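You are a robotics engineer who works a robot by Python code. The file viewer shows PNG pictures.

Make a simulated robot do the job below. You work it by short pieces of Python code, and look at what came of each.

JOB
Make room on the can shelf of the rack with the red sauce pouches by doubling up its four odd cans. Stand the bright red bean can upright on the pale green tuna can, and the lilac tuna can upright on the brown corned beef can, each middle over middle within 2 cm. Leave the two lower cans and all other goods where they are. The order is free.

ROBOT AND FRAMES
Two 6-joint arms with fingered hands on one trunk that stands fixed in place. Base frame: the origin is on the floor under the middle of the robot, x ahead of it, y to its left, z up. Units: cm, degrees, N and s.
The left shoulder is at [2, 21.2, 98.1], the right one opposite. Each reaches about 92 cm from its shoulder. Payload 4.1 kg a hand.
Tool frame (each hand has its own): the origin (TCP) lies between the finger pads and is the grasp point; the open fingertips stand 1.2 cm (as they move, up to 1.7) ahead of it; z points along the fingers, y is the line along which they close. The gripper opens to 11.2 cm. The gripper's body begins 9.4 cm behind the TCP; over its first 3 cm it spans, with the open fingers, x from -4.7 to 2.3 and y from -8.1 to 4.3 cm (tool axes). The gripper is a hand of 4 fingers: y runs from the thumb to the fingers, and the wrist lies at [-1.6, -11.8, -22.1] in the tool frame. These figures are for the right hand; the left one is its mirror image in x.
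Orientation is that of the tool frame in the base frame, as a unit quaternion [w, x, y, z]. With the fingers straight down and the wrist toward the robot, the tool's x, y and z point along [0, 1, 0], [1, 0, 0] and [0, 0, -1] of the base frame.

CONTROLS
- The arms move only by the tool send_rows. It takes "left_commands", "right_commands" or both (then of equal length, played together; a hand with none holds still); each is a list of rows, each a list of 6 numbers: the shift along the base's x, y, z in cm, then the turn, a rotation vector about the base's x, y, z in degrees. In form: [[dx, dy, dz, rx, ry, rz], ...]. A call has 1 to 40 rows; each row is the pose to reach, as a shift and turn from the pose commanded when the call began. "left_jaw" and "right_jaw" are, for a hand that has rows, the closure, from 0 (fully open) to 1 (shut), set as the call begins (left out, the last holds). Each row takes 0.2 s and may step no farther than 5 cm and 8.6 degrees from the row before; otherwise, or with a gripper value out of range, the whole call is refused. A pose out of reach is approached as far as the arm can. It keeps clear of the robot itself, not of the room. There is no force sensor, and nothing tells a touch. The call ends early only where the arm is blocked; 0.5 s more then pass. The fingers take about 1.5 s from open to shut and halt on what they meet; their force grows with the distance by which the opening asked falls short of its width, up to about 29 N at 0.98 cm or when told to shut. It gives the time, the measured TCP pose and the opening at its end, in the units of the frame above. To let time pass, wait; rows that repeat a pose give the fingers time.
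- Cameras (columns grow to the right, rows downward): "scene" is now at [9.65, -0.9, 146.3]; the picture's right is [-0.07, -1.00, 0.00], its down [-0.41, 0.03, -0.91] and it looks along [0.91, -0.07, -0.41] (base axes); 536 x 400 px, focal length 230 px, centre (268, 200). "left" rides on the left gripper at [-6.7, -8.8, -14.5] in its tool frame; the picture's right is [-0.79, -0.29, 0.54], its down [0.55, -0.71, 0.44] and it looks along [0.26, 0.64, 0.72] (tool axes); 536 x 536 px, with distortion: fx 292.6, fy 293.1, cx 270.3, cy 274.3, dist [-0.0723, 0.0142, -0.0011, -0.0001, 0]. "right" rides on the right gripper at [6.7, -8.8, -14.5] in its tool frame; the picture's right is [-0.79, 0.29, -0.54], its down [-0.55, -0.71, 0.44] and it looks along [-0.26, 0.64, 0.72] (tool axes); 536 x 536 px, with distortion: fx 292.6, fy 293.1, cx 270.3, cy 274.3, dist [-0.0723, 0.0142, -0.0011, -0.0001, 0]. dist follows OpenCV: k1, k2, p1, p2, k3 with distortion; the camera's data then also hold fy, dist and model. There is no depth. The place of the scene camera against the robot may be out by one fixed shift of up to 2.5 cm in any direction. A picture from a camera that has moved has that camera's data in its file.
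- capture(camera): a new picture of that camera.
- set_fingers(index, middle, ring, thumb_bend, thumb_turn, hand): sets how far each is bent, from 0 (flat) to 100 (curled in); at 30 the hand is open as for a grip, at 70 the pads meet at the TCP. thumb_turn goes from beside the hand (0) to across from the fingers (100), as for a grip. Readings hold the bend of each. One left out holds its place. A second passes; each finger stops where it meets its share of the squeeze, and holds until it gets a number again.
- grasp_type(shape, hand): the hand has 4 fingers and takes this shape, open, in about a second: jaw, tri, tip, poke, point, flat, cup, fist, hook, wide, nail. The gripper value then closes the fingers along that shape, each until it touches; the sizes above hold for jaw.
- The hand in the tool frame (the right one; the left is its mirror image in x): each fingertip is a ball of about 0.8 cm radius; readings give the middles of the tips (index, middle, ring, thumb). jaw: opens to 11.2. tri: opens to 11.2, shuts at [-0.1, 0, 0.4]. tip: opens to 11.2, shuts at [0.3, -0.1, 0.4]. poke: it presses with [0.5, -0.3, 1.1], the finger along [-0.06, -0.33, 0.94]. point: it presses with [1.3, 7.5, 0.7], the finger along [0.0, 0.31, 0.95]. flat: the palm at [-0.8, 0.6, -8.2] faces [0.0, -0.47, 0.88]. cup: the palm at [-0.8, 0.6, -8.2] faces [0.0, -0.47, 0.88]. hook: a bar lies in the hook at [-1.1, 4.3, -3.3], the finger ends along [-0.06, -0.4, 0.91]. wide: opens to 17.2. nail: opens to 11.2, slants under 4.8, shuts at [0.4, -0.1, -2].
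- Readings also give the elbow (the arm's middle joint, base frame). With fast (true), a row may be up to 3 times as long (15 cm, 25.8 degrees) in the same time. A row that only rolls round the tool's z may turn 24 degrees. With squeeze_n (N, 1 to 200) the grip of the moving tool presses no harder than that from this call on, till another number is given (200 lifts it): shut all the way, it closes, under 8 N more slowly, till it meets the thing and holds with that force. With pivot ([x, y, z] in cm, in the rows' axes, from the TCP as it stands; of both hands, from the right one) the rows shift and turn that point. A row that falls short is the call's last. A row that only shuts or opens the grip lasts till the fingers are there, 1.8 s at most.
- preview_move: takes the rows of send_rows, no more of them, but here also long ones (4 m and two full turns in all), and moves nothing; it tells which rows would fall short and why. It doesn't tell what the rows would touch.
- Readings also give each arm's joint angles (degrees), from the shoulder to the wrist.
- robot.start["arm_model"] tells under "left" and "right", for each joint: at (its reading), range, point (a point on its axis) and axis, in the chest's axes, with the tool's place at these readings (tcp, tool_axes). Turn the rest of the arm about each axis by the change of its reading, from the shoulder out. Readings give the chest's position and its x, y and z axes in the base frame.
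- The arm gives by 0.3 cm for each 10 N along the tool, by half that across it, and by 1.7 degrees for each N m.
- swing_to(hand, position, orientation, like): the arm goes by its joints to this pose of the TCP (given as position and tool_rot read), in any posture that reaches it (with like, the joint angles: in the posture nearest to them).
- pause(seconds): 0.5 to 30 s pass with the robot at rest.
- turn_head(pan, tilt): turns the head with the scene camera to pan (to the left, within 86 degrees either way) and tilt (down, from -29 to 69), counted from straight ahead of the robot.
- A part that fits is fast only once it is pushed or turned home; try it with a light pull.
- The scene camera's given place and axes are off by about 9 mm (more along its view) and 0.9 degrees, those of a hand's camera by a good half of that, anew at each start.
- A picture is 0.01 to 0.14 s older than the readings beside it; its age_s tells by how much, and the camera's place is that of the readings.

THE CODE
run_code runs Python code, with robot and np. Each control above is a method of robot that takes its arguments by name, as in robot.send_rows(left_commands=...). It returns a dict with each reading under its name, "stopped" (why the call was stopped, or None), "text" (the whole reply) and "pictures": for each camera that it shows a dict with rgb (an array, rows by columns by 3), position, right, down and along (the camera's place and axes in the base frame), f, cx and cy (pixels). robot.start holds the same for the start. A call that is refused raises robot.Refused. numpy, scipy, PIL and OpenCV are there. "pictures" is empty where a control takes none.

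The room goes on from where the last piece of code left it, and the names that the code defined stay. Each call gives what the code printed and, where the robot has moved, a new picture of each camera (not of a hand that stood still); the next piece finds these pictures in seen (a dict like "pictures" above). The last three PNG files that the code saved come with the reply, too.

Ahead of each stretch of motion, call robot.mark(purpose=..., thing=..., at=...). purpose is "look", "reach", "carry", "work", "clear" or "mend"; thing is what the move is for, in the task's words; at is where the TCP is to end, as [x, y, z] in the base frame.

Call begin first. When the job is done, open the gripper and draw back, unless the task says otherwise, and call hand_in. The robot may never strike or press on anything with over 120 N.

Request:
begin()

```text
The code runs in /workdir/runs/start0.
t: 0.0
left_position: [31.87, 3.46, 131.68]
left_tool_rot: [0.0, 0.778, 0.629, 0.0]
left_finger_gap: 11.14
left_shape: jaw
left_bend: [30.0, 30.0, 30.0, 30.0, 97.0]
left_fingertips: [[-1.17, 6.34, 0.37], [1.11, 6.39, 0.44], [3.38, 6.38, -0.03], [-0.03, -6.45, 0.14]]
left_joint angles: [-67.4, 10.2, 0.0, 70.8, -37.1, 92.5, 45.0]
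left_elbow: [5.54, 24.87, 135.14]
right_position: [33.51, -20.67, 128.83]
right_tool_rot: [0.0, 0.777, 0.629, 0.0]
right_finger_gap: 11.15
right_shape: jaw
right_bend: [30.0, 30.0, 30.0, 30.0, 97.0]
right_fingertips: [[1.23, 6.23, 0.42], [-1.12, 6.42, 0.35], [-3.39, 6.4, 0.04], [0.01, -6.41, 0.24]]
right_joint angles: [-54.2, -4.7, 0.0, 87.0, -45.1, 93.9, 54.8]
right_elbow: [2.43, -33.73, 133.33]
chest position: [0.06, 0.0, 98.21]
chest axes: [[1.0, 0.0, 0.0], [0.0, 1.0, 0.0], [0.0, 0.0, 1.0]]
head pan, tilt: [-4.1, 24.2]
at 0 s; pictures: scene, right, left
```

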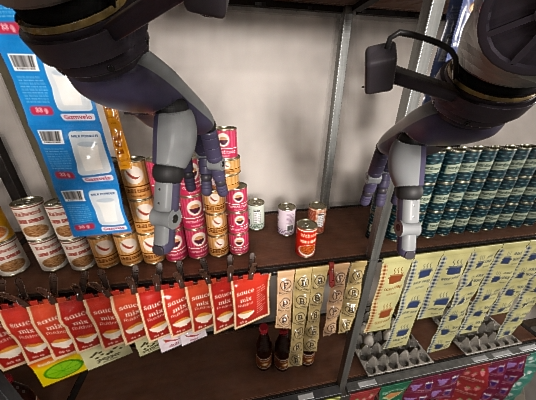

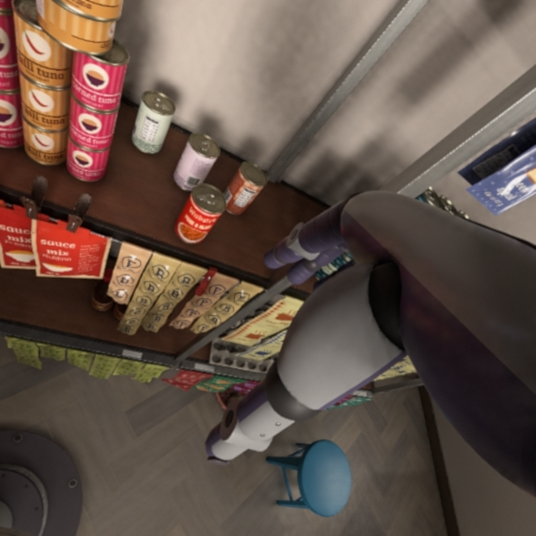

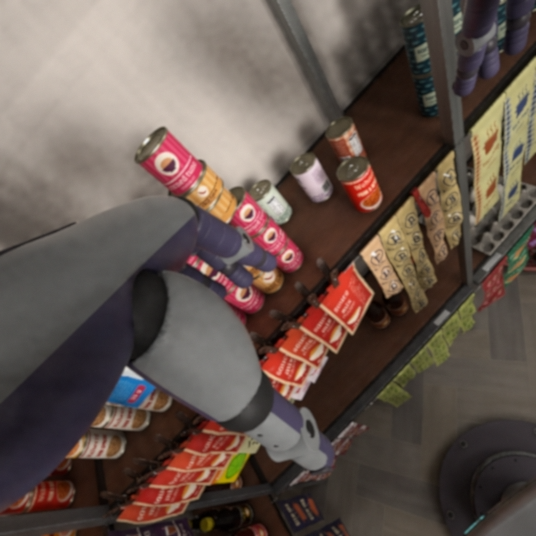

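```python
from PIL import Image
import json
s=robot.start
print(s.keys())
for k,p in s['pictures'].items():
    print(k,{a:(np.round(b,4).tolist() if not isinstance(b,(str,type(None))) else b) for a,b in p.items() if a!='rgb'})
print(s['arm_model'])
def crop(p,box,sc,name):
    im=Image.fromarray(p['rgb']).crop(box); im=im.resize((im.width*sc,im.height*sc),Image.BICUBIC); im.save(name)
P0=s['pictures']
crop(P0['scene'],(210,170,360,290),7,'a.png')
crop(P0['right'],(110,70,290,260),6,'b.png')
crop(P0['left'],(230,100,410,240),6,'c.png')
```

```text
dict_keys(['stopped', 'text', 't', 'left_position', 'left_tool_rot', 'left_finger_gap', 'left_shape', 'left_bend', 'left_fingertips', 'left_joint angles', 'left_elbow', 'right_position', 'right_tool_rot', 'right_finger_gap', 'right_shape', 'right_bend', 'right_fingertips', 'right_joint angles', 'right_elbow', 'chest position', 'chest axes', 'head pan, tilt', 'pictures', 'arm_model'])
scene {'position': [9.65, -0.9, 146.3], 'right': [-0.0716, -0.9974, 0.0], 'down': [-0.4093, 0.0294, -0.9119], 'along': [0.9096, -0.0653, -0.4104], 'f': 229.7, 'cx': 268.0, 'cy': 200.0, 'age_s': 0.084}
right {'position': [26.19, -12.01, 143.4], 'right': [0.1136, -0.8341, 0.5397], 'down': [-0.8102, -0.3922, -0.4356], 'along': [0.5751, -0.3878, -0.7203], 'f': 292.6, 'cx': 270.3, 'cy': 274.3, 'fy': 293.1, 'dist': [-0.0723, 0.0142, -0.0011, -0.0001, 0.0], 'model': 'radial', 'age_s': 0.113}
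left {'position': [21.84, -1.22, 146.12], 'right': [-0.4454, -0.7152, -0.5386], 'down': [-0.5815, 0.6885, -0.4334], 'along': [0.6808, 0.1201, -0.7226], 'f': 292.6, 'cx': 270.3, 'cy': 274.3, 'fy': 293.1, 'dist': [-0.0723, 0.0142, -0.0011, -0.0001, 0.0], 'model': 'radial', 'age_s': 0.085}
{'left': {'at': [-67.44, 10.19, 0.0, 70.77, -37.11, 92.5, 44.98], 'range': [[-129.0, 129.0], [-84.0, 118.0], [0.0, 0.0], [2.0, 147.0], [-164.0, 164.0], [-115.0, 115.0], [-172.0, 172.0]], 'point': [[2.0, 15.66, -15.14], [2.0, 21.19, 0.0], [2.76, 23.25, 10.95], [5.9, 24.72, 37.03], [9.08, 19.23, 44.35], [20.7, 7.49, 55.8], [24.82, 6.61, 50.21]], 'axis': [[0.0, 0.3429, 0.9394], [0.9235, 0.3604, -0.1316], [0.0, 0.0, 0.0], [0.9235, 0.3604, -0.1316], [-0.3789, 0.8028, -0.4603], [0.7001, 0.574, 0.4248], [-0.5882, 0.1261, 0.7989]], 'slides': [False, False, False, False, False, False, False], 'tcp': [31.9, 3.4, 33.66], 'tool_axes': [[0.209, 0.9779, -0.0005], [0.9779, -0.209, -0.0004], [-0.0005, -0.0004, -1.0]]}, 'right': {'at': [-54.2, -4.71, 0.0, 87.04, -45.11, 93.92, 54.76], 'range': [[-129.0, 129.0], [-84.0, 118.0], [0.0, 0.0], [2.0, 147.0], [-164.0, 164.0], [-115.0, 115.0], [-172.0, 172.0]], 'point': [[2.0, -15.66, -15.14], [2.0, -21.19, 0.0], [1.46, -25.71, 10.2], [2.33, -33.58, 35.28], [7.26, -28.81, 42.14], [21.56, -19.65, 52.87], [25.68, -20.54, 47.28]], 'axis': [[0.0, 0.3429, -0.9394], [-0.8111, 0.5495, 0.2006], [0.0, 0.0, 0.0], [-0.8111, 0.5495, 0.2006], [0.5797, 0.7093, 0.401], [-0.5171, 0.7006, -0.4917], [0.5887, -0.126, -0.7985]], 'slides': [False, False, False, False, False, False, False], 'tcp': [33.47, -20.52, 30.74], 'tool_axes': [[0.2092, 0.9779, -0.0001], [0.9779, -0.2092, 0.0002], [0.0002, -0.0001, -1.0]]}}
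at 0 s; pictures: a.png, b.png, c.png
```

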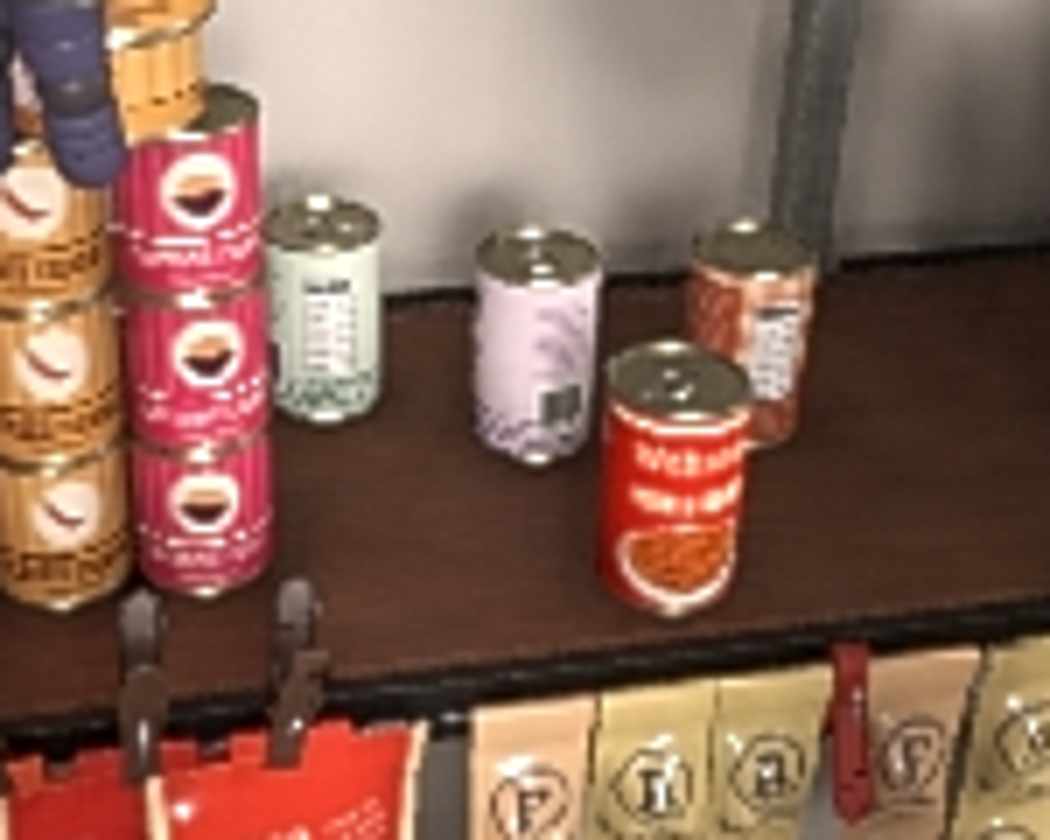

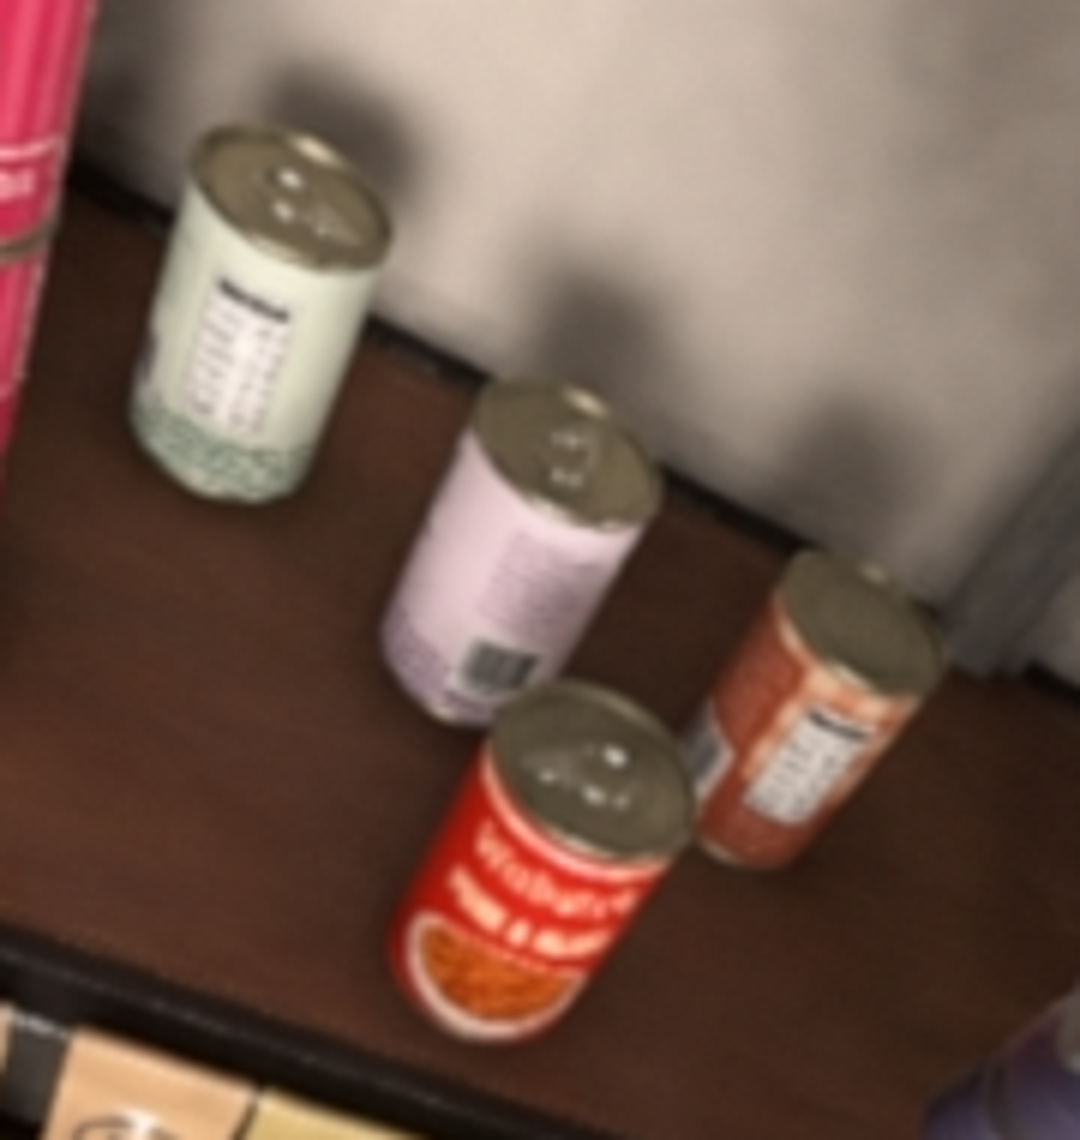

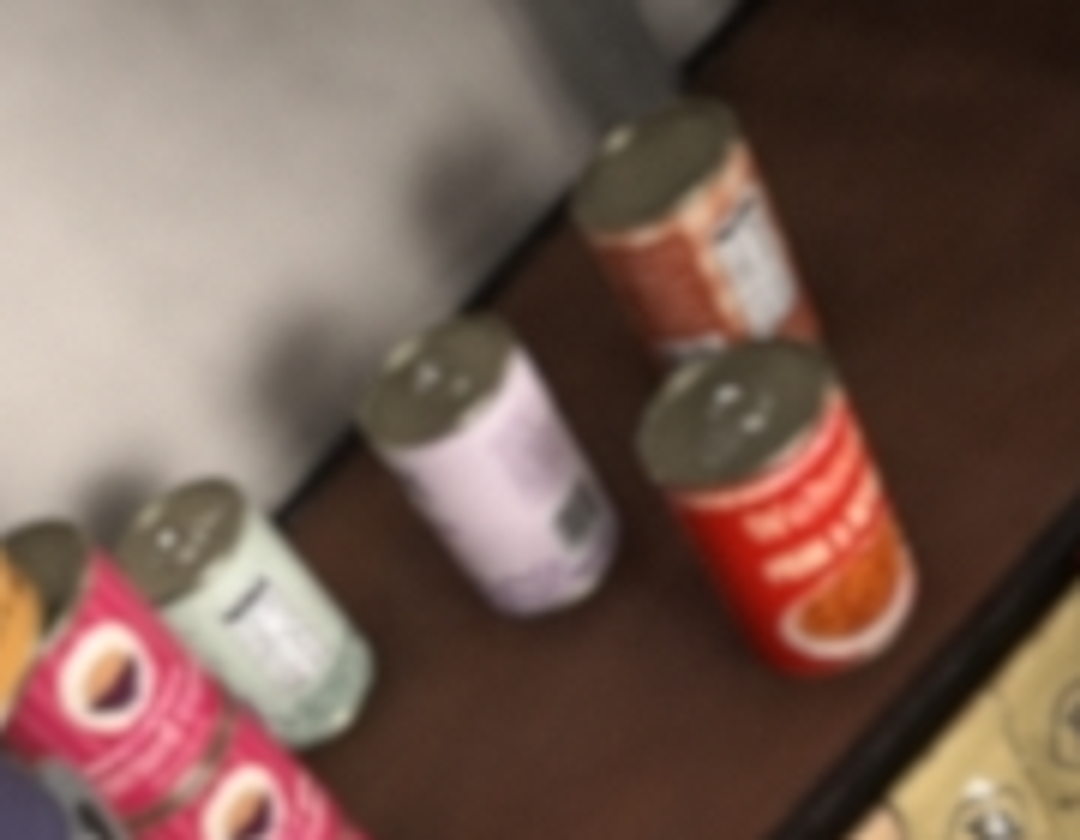

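```python
import cv2
from scipy.spatial.transform import Rotation as Rot
from scipy.optimize import least_squares
def KD(p):
    K=np.array([[p['f'],0,p['cx']],[0,p.get('fy',p['f']),p['cy']],[0,0,1.]])
    D=np.array(p.get('dist',[0]*5),float)
    return K,D
def camR(p): return np.array([p['right'],p['down'],p['along']],float)
def ray(p,u,v):
    K,D=KD(p)
    x=cv2.undistortPointsIter(np.array([[[u,v]]],float),K,D,None,None,(3,50,1e-9))[0,0] if hasattr(cv2,'undistortPointsIter') else cv2.undistortPoints(np.array([[[u,v]]],float),K,D)[0,0]
    d=camR(p).T@np.array([x[0],x[1],1]); return np.array(p['position'],float),d/np.linalg.norm(d)
def proj(p,X):
    K,D=KD(p); X=np.atleast_2d(X)
    c=(X-np.array(p['position']))@camR(p).T
    uv,_=cv2.projectPoints(c.astype(float),np.zeros(3),np.zeros(3),K,D)
    return uv[:,0,:]
def tri(rs):
    A=np.zeros((3,3));b=np.zeros(3)
    for o,d in rs:
        M=np.eye(3)-np.outer(d,d);A+=M;b+=M@o
    X=np.linalg.solve(A,b)
    return X,[np.linalg.norm(np.cross(X-o,d)) for o,d in rs]
def onz(p,u,v,z):
    o,d=ray(p,u,v); return o+d*(z-o[2])/d[2]
obs={'scene':((210,170),7,dict(g=(324,224),l=(538,255),b=(755,247),r=(680,381))),
'right':((110,70),6,dict(g=(290,197),l=(567,455),b=(860,624),r=(590,771))),
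'left':((230,100),6,dict(g=(180,542),l=(438,382),b=(655,168),r=(738,416)))}
for c in 'glbr':
    rs={k:ray(P0[k],o[0][0]+o[2][c][0]/o[1],o[0][1]+o[2][c][1]/o[1]) for k,o in obs.items()}
    X,e=tri(list(rs.values())); print(c,X.round(1),np.round(e,2))
    for a,b in [('scene','right'),('scene','left'),('left','right')]:
        X,e=tri([rs[a],rs[b]]); print('   ',a,b,X.round(1),np.round(e,2))
for k in P0:
    im=Image.fromarray(P0[k]['rgb']); im.resize((im.width*2,im.height*2),Image.BICUBIC).save(k+'.png')
```

```text
g [ 63.9  -3.6 119.4] [2.62 1.91 1.17]
    scene right [ 68.2  -3.3 117.7] [2.15 2.15]
    scene left [ 46.1  -2.1 129.7] [0.64 0.64]
    left right [ 70.5  -4.2 113.9] [0.3 0.3]
l [ 58.8 -10.9 120.7] [2.33 1.98 1.09]
    scene right [ 62.1 -11.3 119.3] [2.06 2.06]
    scene left [ 45.1  -7.  129.1] [0.33 0.33]
    left right [ 67.  -13.  113.8] [0.37 0.37]
b [ 56.2 -17.3 122.3] [1.81 1.84 1.05]
    scene right [ 58.1 -18.  121.8] [1.74 1.74]
    scene left [ 46.1 -12.5 128.5] [0.02 0.02]
    left right [ 66.3 -21.7 114.4] [0.44 0.44]
r [ 50.1 -13.6 121. ] [1.89 1.77 1.08]
    scene right [ 52.  -14.1 120.2] [1.73 1.73]
    scene left [ 41.7  -9.8 127.3] [0.17 0.17]
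    left right [ 56.7 -16.4 113.8] [0.43 0.43]
at 0 s; pictures: scene.png, right.png, left.png
```

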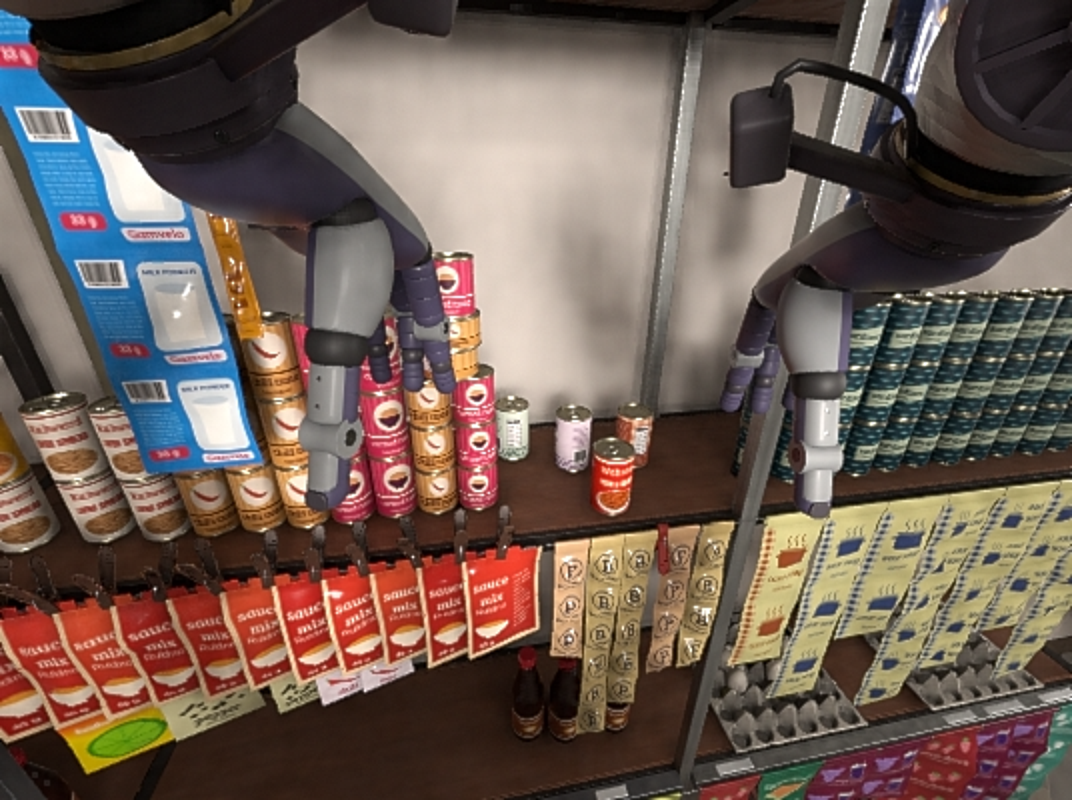

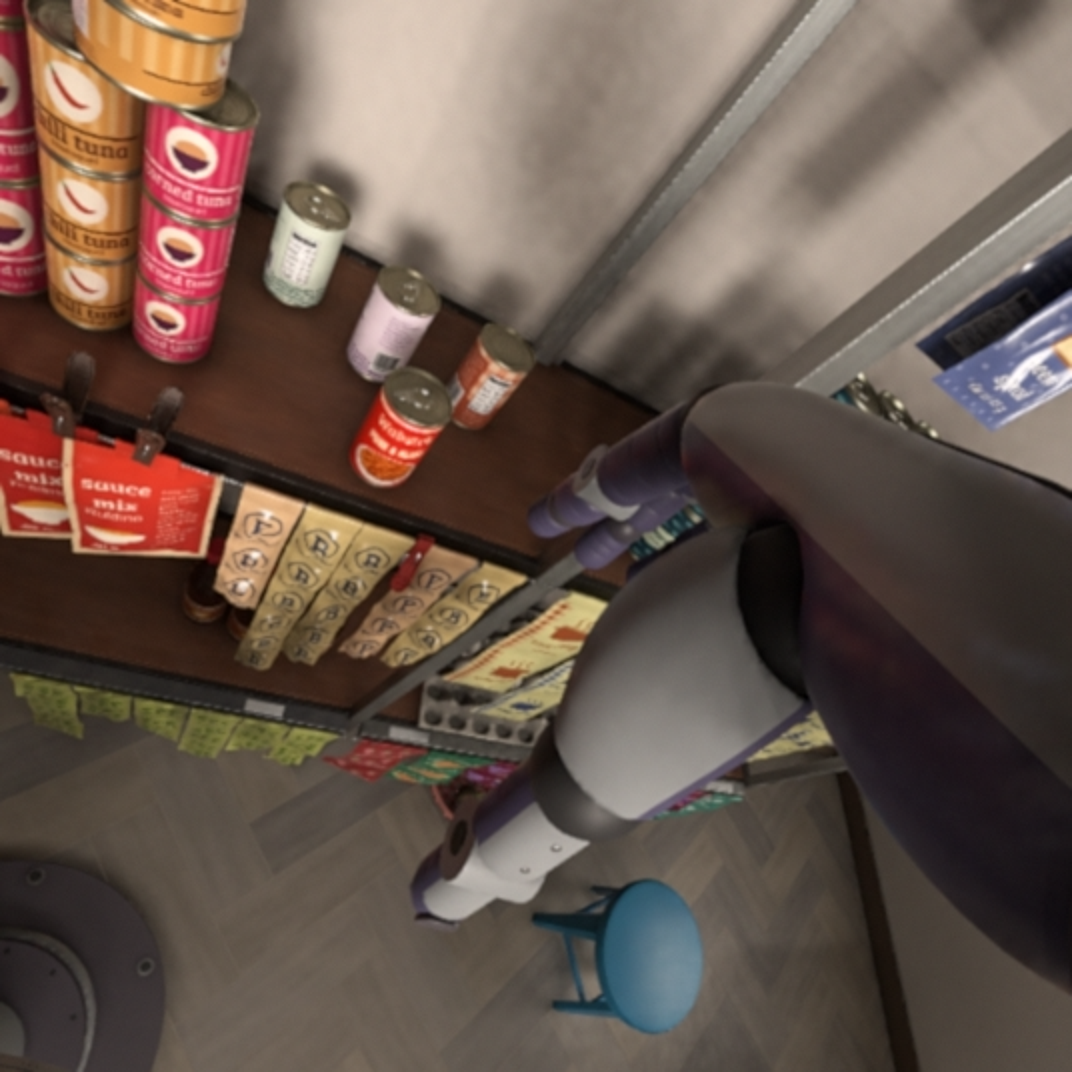

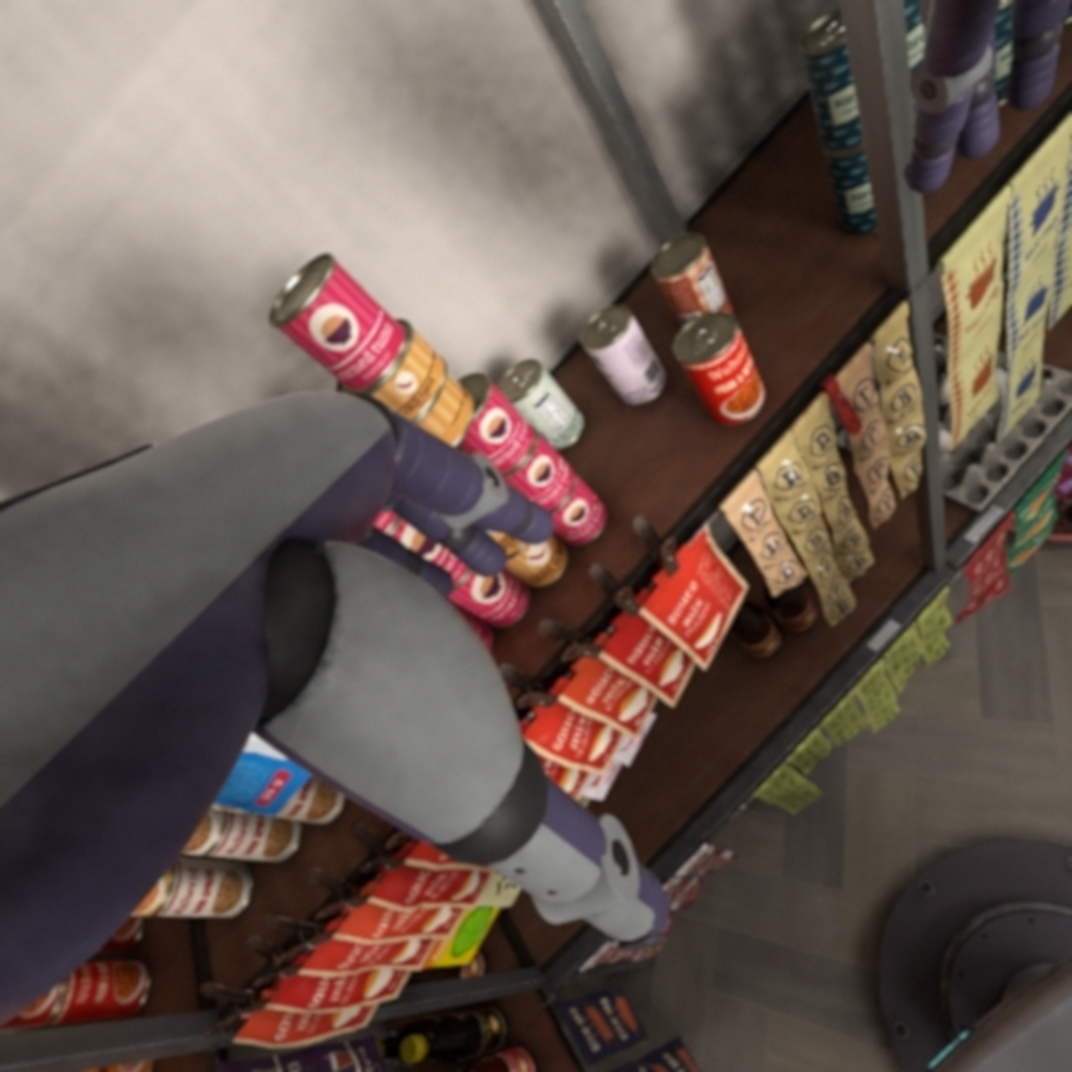

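```python
from PIL import ImageDraw
def Rq(q): return Rot.from_quat([q[1],q[2],q[3],q[0]])
def qR(R):
    q=R.as_quat(); return [float(q[3]),float(q[0]),float(q[1]),float(q[2])]
def tips(r,h): return Rq(r[h+'_tool_rot']).apply(np.array(r[h+'_fingertips']))+np.array(r[h+'_position'])
def overlay(p,box,sc,name,pts=(),lines=(),rad=None):
    im=Image.fromarray(p['rgb']).crop(box); im=im.resize((im.width*sc,im.height*sc),Image.BICUBIC)
    d=ImageDraw.Draw(im)
    for X in pts:
        c=(X-np.array(p['position']))@camR(p).T
        if c[2]<1: continue
        u,v=(proj(p,X)[0]-box[:2])*sc
        r=3 if rad is None else rad*p['f']/c[2]*sc
        d.ellipse([u-r,v-r,u+r,v+r],outline=(0,255,0))
    for L in lines:
        uv=(proj(p,L)-box[:2])*sc
        d.line([tuple(x) for x in uv],fill=(0,255,255))
    if name: im.save(name)
    return im
T=np.vstack([tips(s,'left'),tips(s,'right')]); print(T.round(1))
for k in P0: print(k,proj(P0[k],T).round(1))
overlay(P0['scene'],(130,130,450,290),4,'a.png',T,rad=.8)
overlay(P0['right'],(180,190,380,490),4,'b.png',T,rad=.8)
overlay(P0['left'],(180,0,536,490),3,'c.png',T,rad=.8)
```

```text
[[ 37.8   1.  131.3]
 [ 38.4   3.2 131.2]
 [ 38.8   5.4 131.7]
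 [ 25.6   4.8 131.5]
 [ 39.9 -20.8 128.4]
 [ 39.6 -23.1 128.5]
 [ 39.1 -25.3 128.8]
 [ 27.2 -19.3 128.6]]
scene [[239.7 215.9]
 [223.9 215.1]
 [207.9 211.1]
 [190.4 281.1]
 [380.2 221.4]
 [395.8 221.4]
 [411.8 220.8]
 [428.7 278.9]]
right [[-1.4510000e+02  3.3300000e+01]
 [-2.4010000e+02 -2.8100000e+01]
 [-4.5520000e+02 -1.7590000e+02]
 [-1.1317686e+06 -4.9965900e+04]
 [ 2.8040000e+02  2.5950000e+02]
 [ 3.0520000e+02  2.7460000e+02]
 [ 3.2940000e+02  2.8890000e+02]
 [ 2.3450000e+02  4.4540000e+02]]
left [[260.6 256.1]
 [237.8 272.9]
 [211.9 286.5]
 [309.6 445.7]
 [458.7  75.9]
 [482.9  55.2]
 [509.2  31.9]
 [645.6 122.8]]
at 0 s; pictures: a.png, b.png, c.png
```

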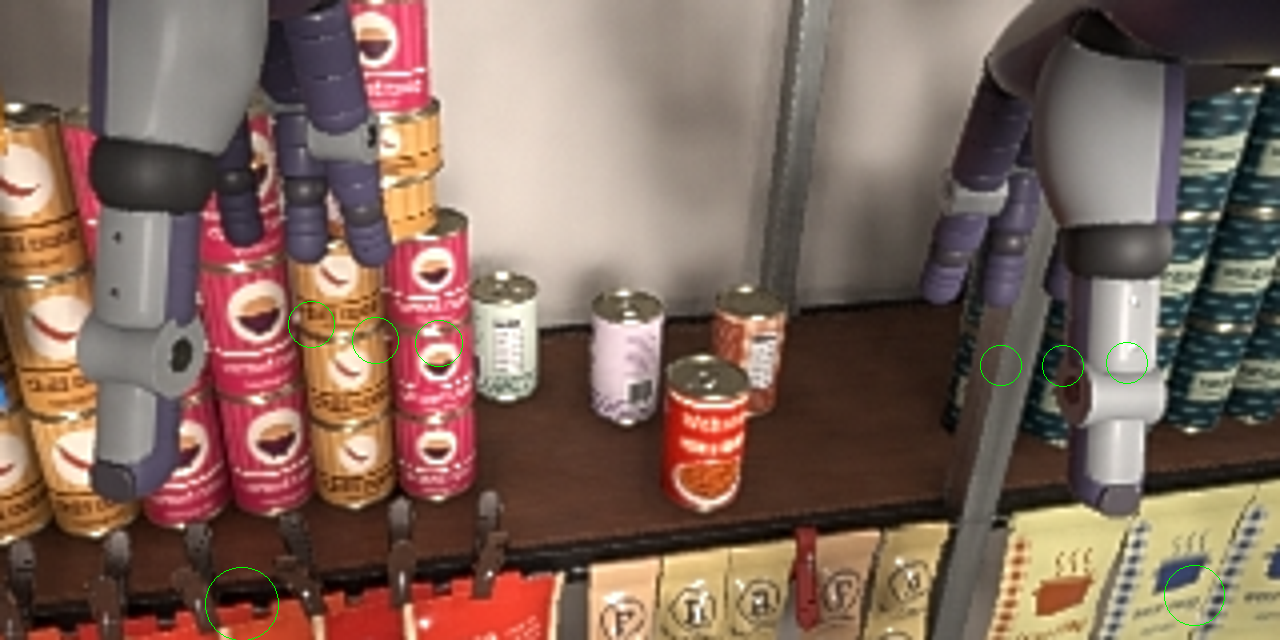

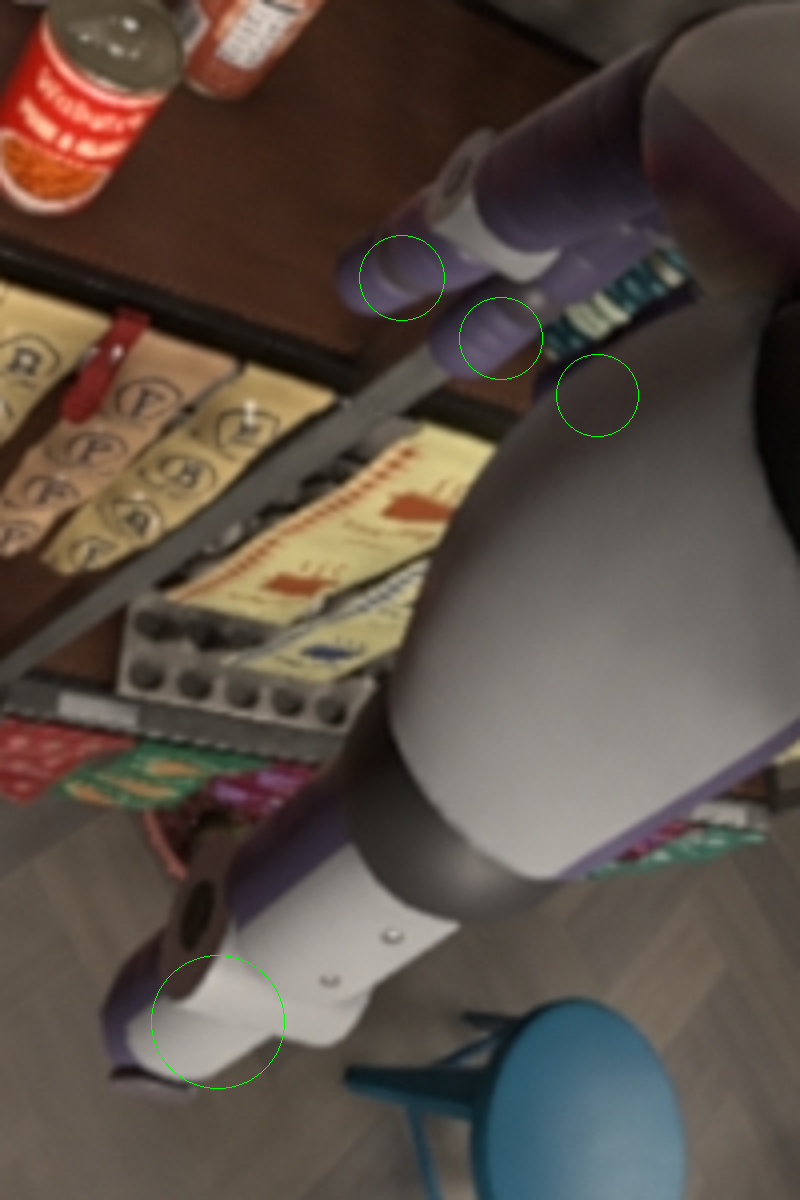

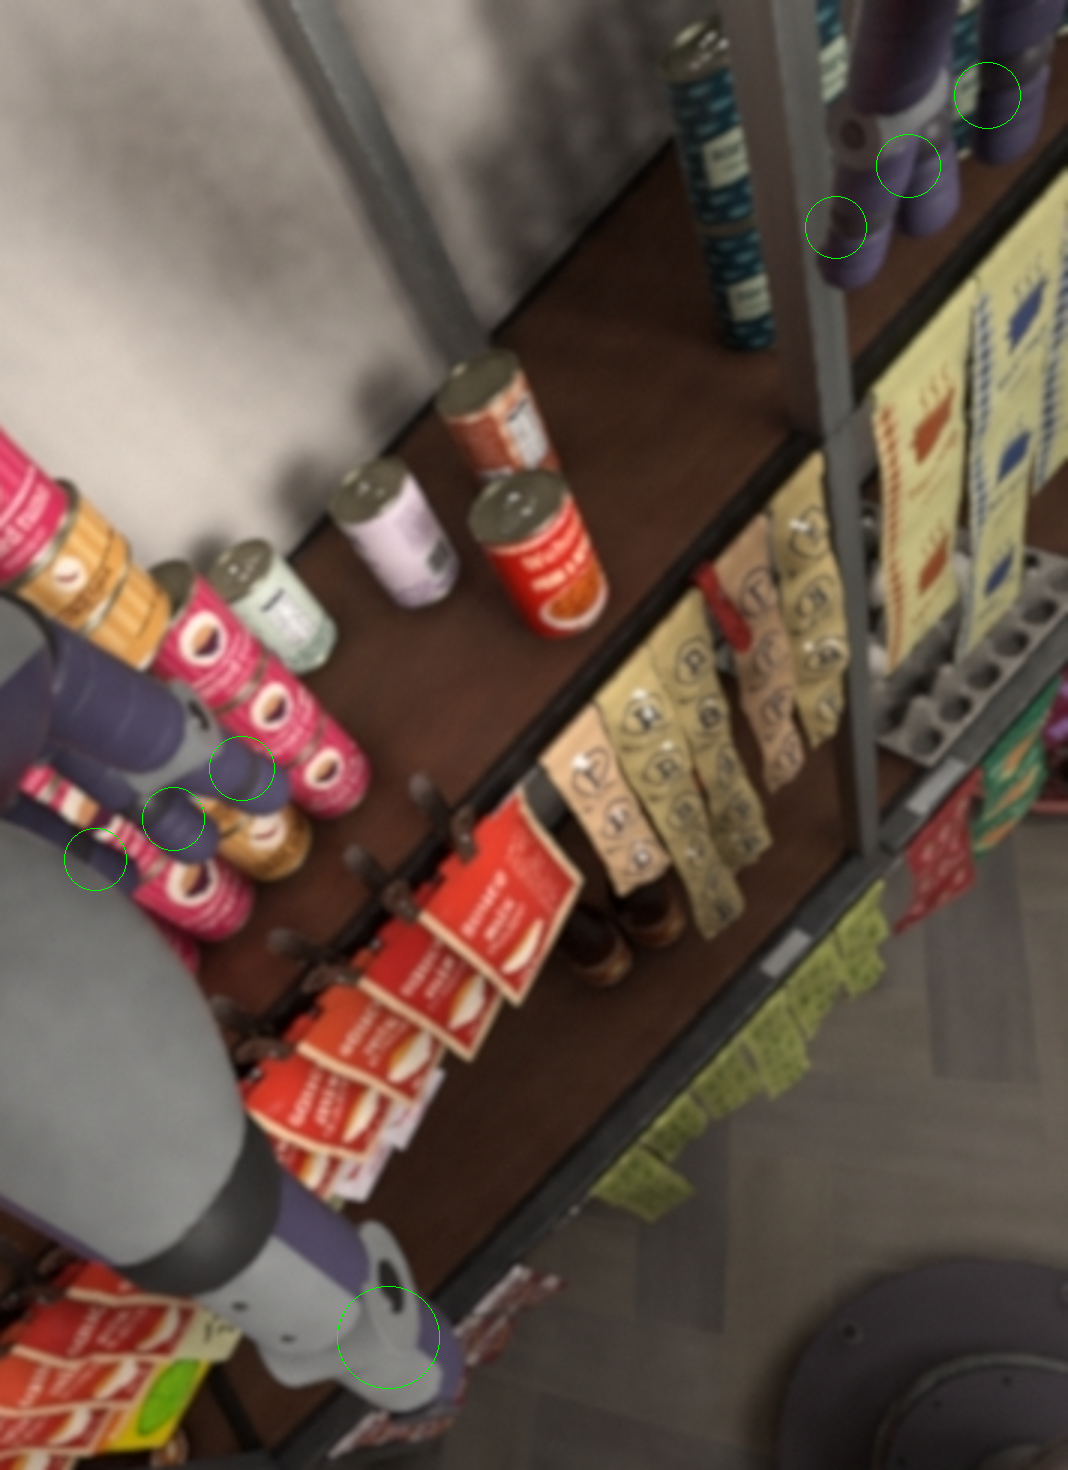

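```python
def grid(p,box,sc,name,step=10):
    im=Image.fromarray(p['rgb']).crop(box); im=im.resize((im.width*sc,im.height*sc),Image.BICUBIC)
    im.save(name)
grid(P0['scene'],(200,220,400,400),6,'a.png')
grid(P0['right'],(20,170,290,390),5,'b.png')
grid(P0['left'],(280,130,500,360),5,'c.png')
```

```text
at 0 s; pictures: a.png, b.png, c.png
```

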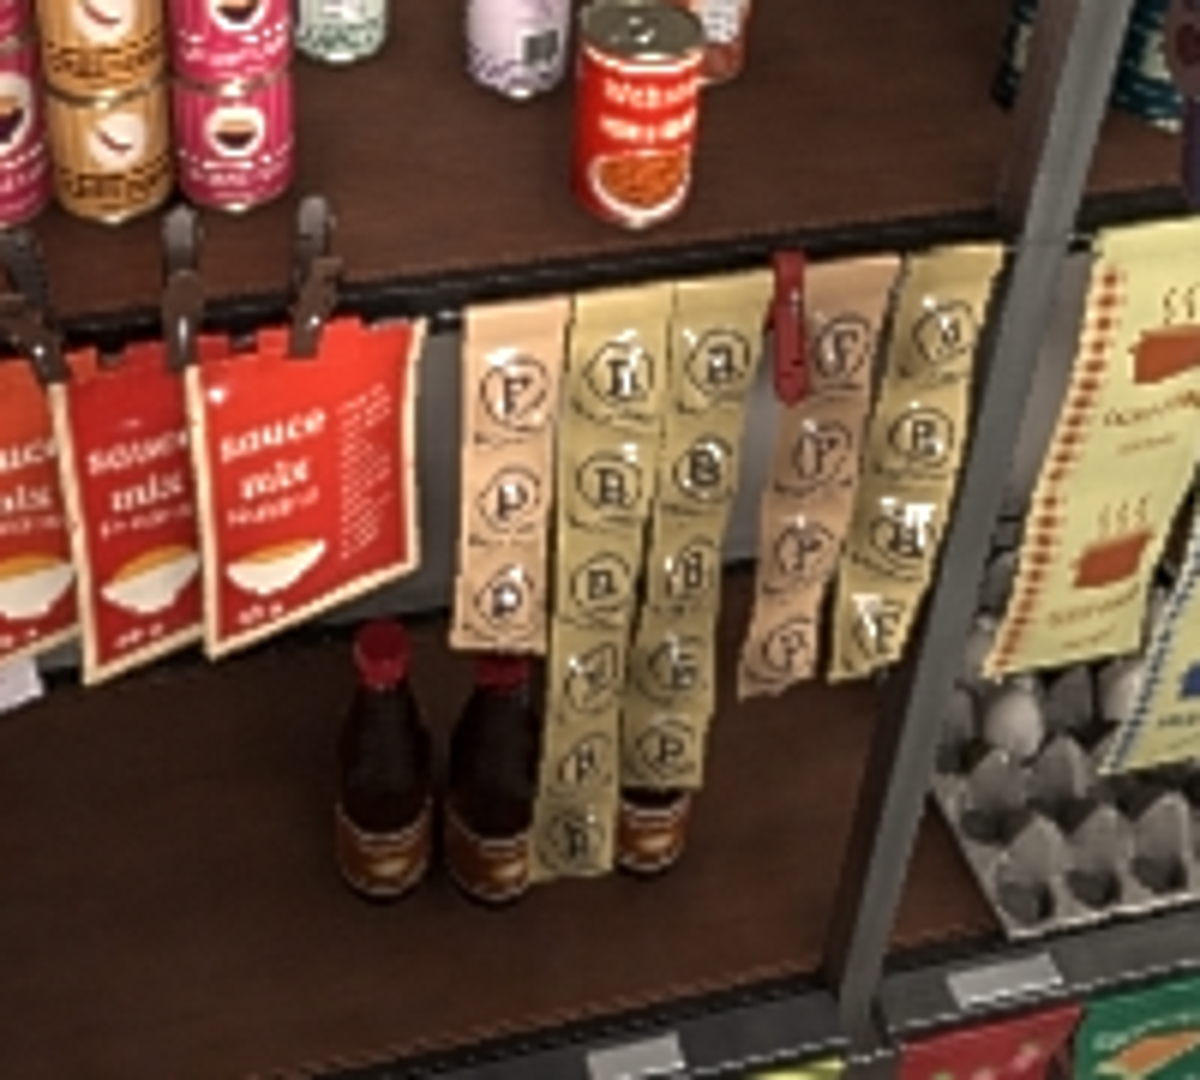

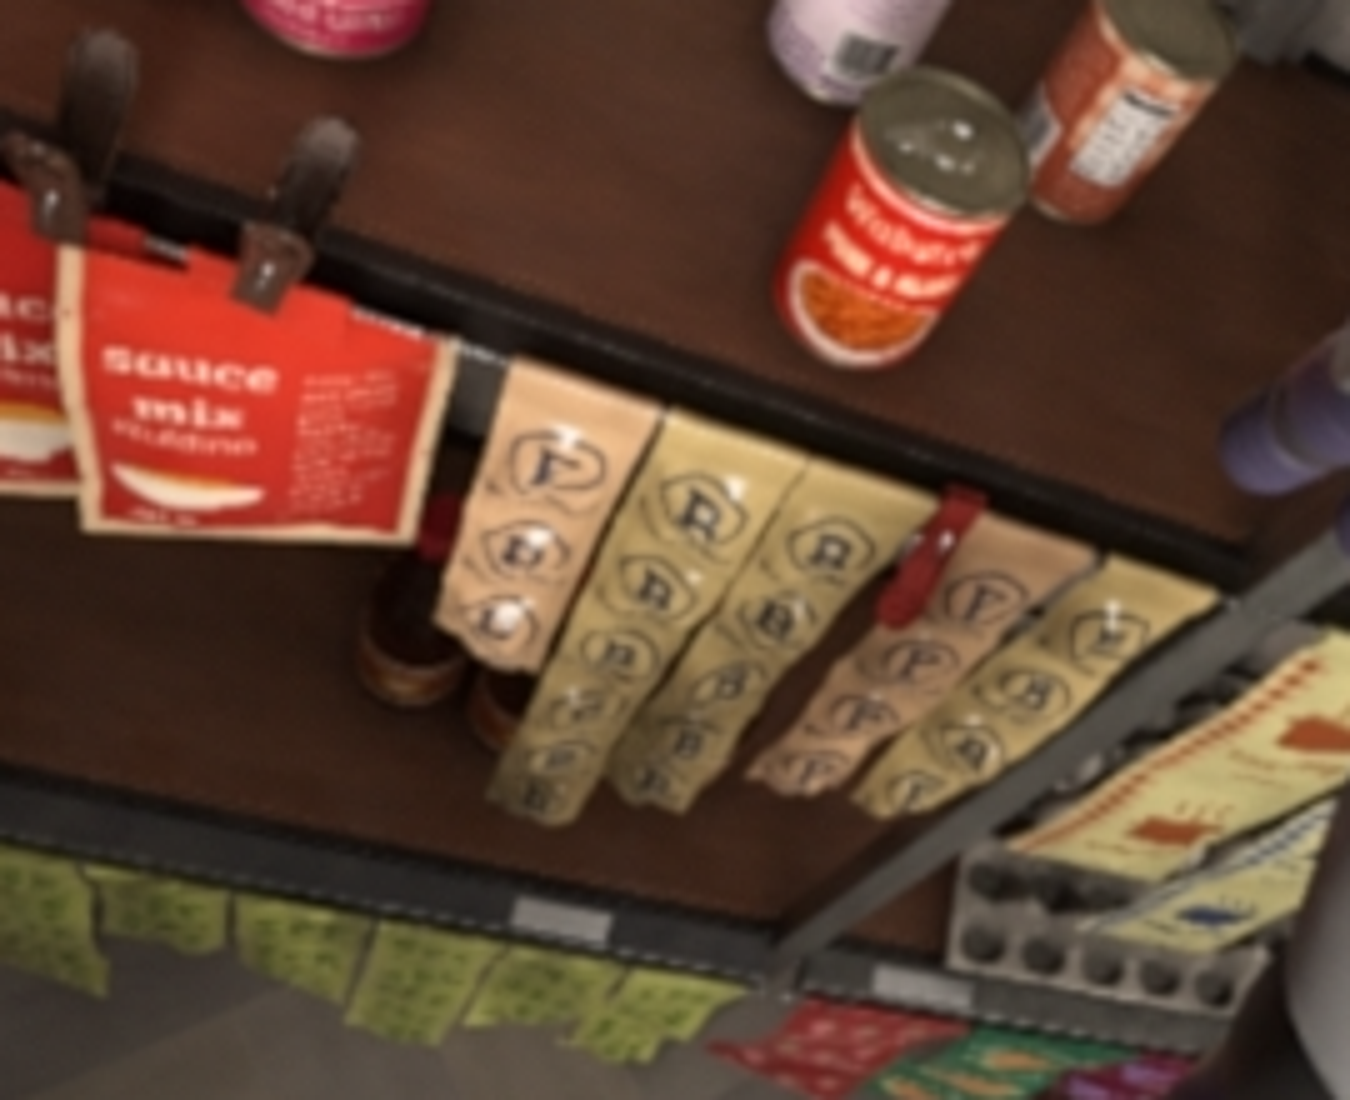

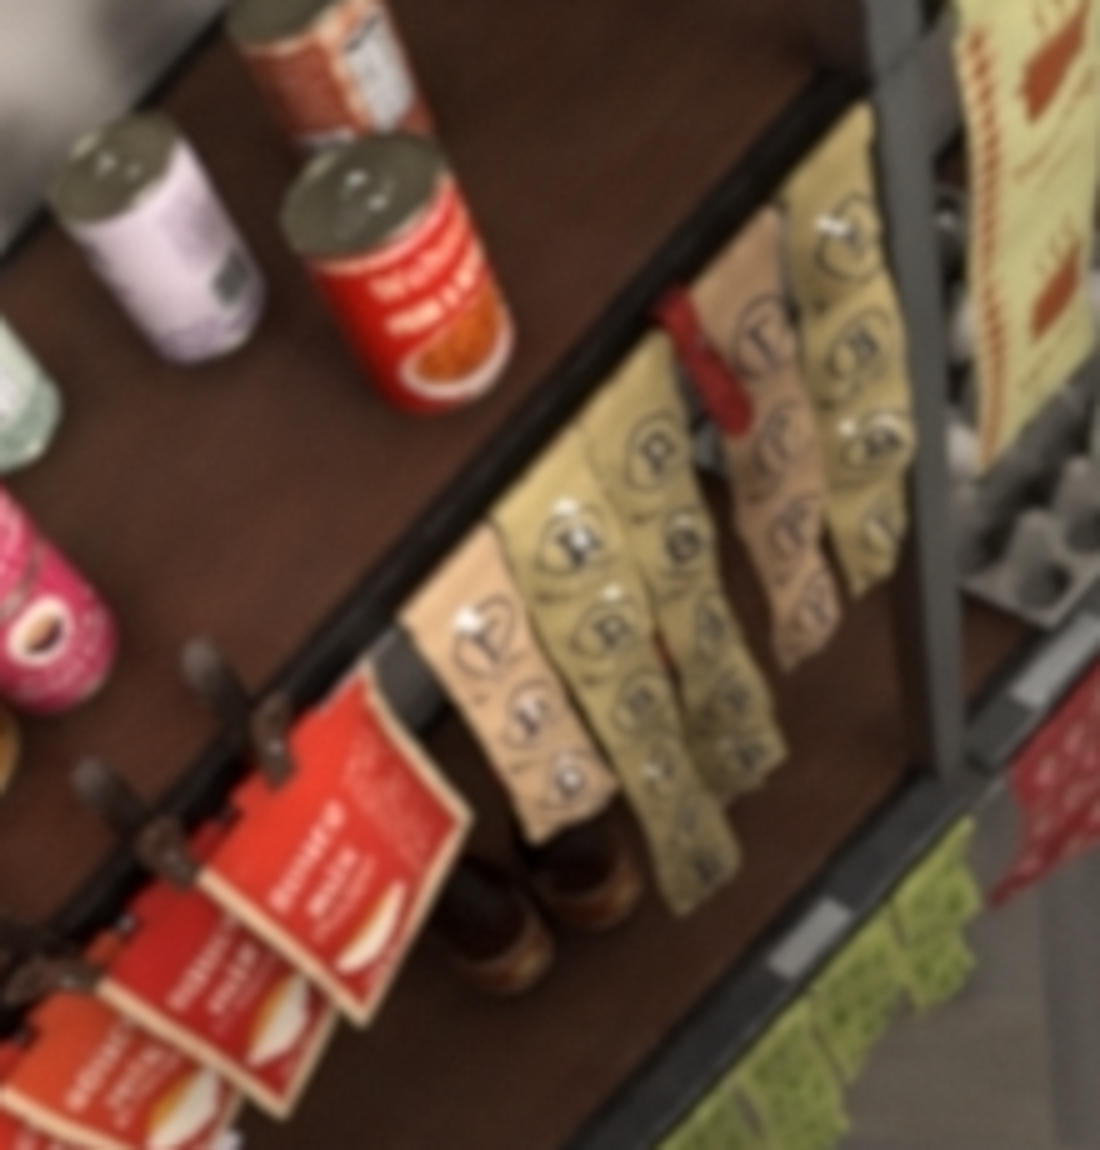

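```python
S=lambda u,v:(200+u/6,220+v/6); Rr=lambda u,v:(20+u/5,170+v/5); L=lambda u,v:(280+u/5,130+v/5)
pts0={
'p1':(S(418,568),Rr(414,542),L(474,818)),'p2':(S(208,660),Rr(82,533),L(361,1026)),
'p4':(S(467,307),Rr(516,358),L(401,614)),'p5':(S(572,294),Rr(665,406),L(490,519)),'p6':(S(674,282),Rr(806,457),L(578,422)),
'p7':(S(902,255),Rr(1103,553),L(781,200)),'p8':(S(1005,246),Rr(1222,596),L(865,98)),'p9':(S(790,404),Rr(889,628),L(743,435)),
'p10':(S(636,1061),Rr(562,922),L(810,938)),'p11':(S(1004,980),Rr(923,987),L(1062,660)),'p12':(S(450,648),Rr(436,620),L(535,843)),
'p13':(S(718,362),Rr(830,549),L(657,452)),'p14':(S(540,45),Rr(866,55),L(231,281))}
for c in 'glbr': pts0[c]=tuple((o[0][0]+o[2][c][0]/o[1],o[0][1]+o[2][c][1]/o[1]) for k,o in obs.items())
S2=lambda u,v:(130+u/4,130+v/4); R2=lambda u,v:(180+u/4,190+v/4); L2=lambda u,v:(180+u/3,v/3)
fobs=[('scene','left',0,S2(371,247)),('scene','left',1,S2(306,244)),('scene','left',2,S2(242,228)),('scene','right',0,S2(941,285)),('scene','right',1,S2(1002,289)),
('right','right',0,R2(370,283)),('right','right',1,R2(463,345)),('left','left',0,L2(265,788)),('left','left',1,L2(193,840)),
('left','right',0,L2(852,260)),('left','right',1,L2(928,207)),('left','right',2,L2(1000,137))]
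names=['scene','right','left']
def corr(p,x):
    # x: shift (cam axes), rotvec deg (cam axes)
    q=dict(p); R=camR(p); R=Rot.from_matrix(R).as_matrix()
    q['position']=np.array(p['position'])+R.T@x[:3]
    R2_=Rot.from_rotvec(np.radians(x[3:6])).as_matrix().T@R
    q['right'],q['down'],q['along']=R2_
    return q
keys=list(pts0)
X0=np.array([tri([ray(P0['right'],*pts0[k][1]),ray(P0['left'],*pts0[k][2])])[0] for k in keys])
def res(x):
    C={n:corr(P0[n],x[6*i:6*i+6]) for i,n in enumerate(names)}
    fo=x[18:21]; X=x[21:].reshape(-1,3); r=[]
    for i,n in enumerate(names):
        r+=list(((proj(C[n],X)-np.array([pts0[k][i] for k in keys]))/0.5).ravel())
    for n,h,f,uv in fobs:
        o=fo*[(1 if h=='right' else -1),1,1]
        W=Rq(s[h+'_tool_rot']).apply(np.array(s[h+'_fingertips'][f])+o)+s[h+'_position']
        r+=list((proj(C[n],W)[0]-uv)/1.5)
    r+=list(x[0:3]/1.6)+list(x[3:6]/.55)+list(x[6:9]/.35)+list(x[9:12]/.35)+list(x[12:15]/.35)+list(x[15:18]/.35)+list(fo/.5)
    zz=np.array([X[keys.index(k),2] for k in ['p4','p5','p6','p7','p8']]); r+=list((zz-zz.mean())/.15)
    r+=[(X[keys.index('p10'),2]-X[keys.index('p11'),2])/.5]
    return np.array(r)
sol=least_squares(res,np.r_[np.zeros(21),X0.ravel()],loss='soft_l1')
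x=sol.x; print(x[:18].reshape(3,6).round(2),x[18:21].round(2),np.sqrt(np.mean(sol.fun**2)))
cov=np.linalg.inv(sol.jac.T@sol.jac); sd=np.sqrt(np.diag(cov))
for k,X,e in zip(keys,x[21:].reshape(-1,3),sd[21:].reshape(-1,3)): print(k,X.round(1),e.round(2))
CAL={n:x[6*i:6*i+6].copy() for i,n in enumerate(names)}
print(np.round(sol.fun[len(keys)*6:len(keys)*6+24],1))
```

```text
[[ 2.17  3.48  0.18 -0.31  0.33 -0.59]
 [ 0.32  0.18 -0.04 -0.05 -0.06  0.02]
 [-0.2  -0.15  0.03  0.36 -0.05 -0.73]] [ 0.07 -0.17  0.4 ] 0.5368945838460439
p1 [52.1 -7.3 88.5] [0.86 0.19 1.56]
p2 [48.2  2.  88.5] [0.78 0.28 1.57]
p4 [ 50.9  -8.9 104.8] [0.67 0.16 0.95]
p5 [ 51.3 -13.1 104.9] [0.68 0.23 0.95]
p6 [ 51.7 -17.5 104.9] [0.69 0.32 0.95]
p7 [ 52.8 -27.6 104.9] [0.72 0.54 0.96]
p8 [ 53.3 -32.3 104.8] [0.72 0.65 0.96]
p9 [ 50.6 -22.8  98.9] [0.74 0.47 1.19]
p10 [ 51.8 -20.6  46.8] [1.23 0.69 3.85]
p11 [ 54.3 -44.2  46.8] [1.32 1.58 3.86]
p12 [51.7 -8.8 83.5] [0.88 0.22 1.76]
p13 [ 51.4 -19.7 100.8] [0.73 0.38 1.11]
p14 [ 66.3 -14.3 107.2] [1.2  0.3  1.08]
g [ 71.9  -4.3 113.4] [1.33 0.18 0.91]
l [ 68.5 -13.4 113.2] [1.2  0.27 0.89]
b [ 68.2 -22.5 113.5] [1.23 0.49 0.91]
r [ 57.7 -16.8 113.4] [0.82 0.3  0.79]
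[-0.   0.3  0.3  0.3  0.2  0.2 -0.4  0.4 -0.3 -0.2 -0.2 -0.3  0.9 -0.7
 -0.3  0.5  0.3 -0.2  0.3  0.8 -0.5 -0.7  1.  -0.2]
at 0 s; pictures: none, as the robot has not moved
```

```python
C0={n:corr(P0[n],CAL[n]) for n in names}
def T3(**k):
    X,e=tri([ray(C0[n],*uv) for n,uv in k.items()]); return X.round(1),np.round(e,2)
grid(P0['scene'],(180,110,300,270),7,'a.png')
grid(P0['right'],(0,0,190,200),6,'b.png')
grid(P0['left'],(120,110,320,320),6,'c.png')
```

```text
at 0 s; pictures: a.png, b.png, c.png
```

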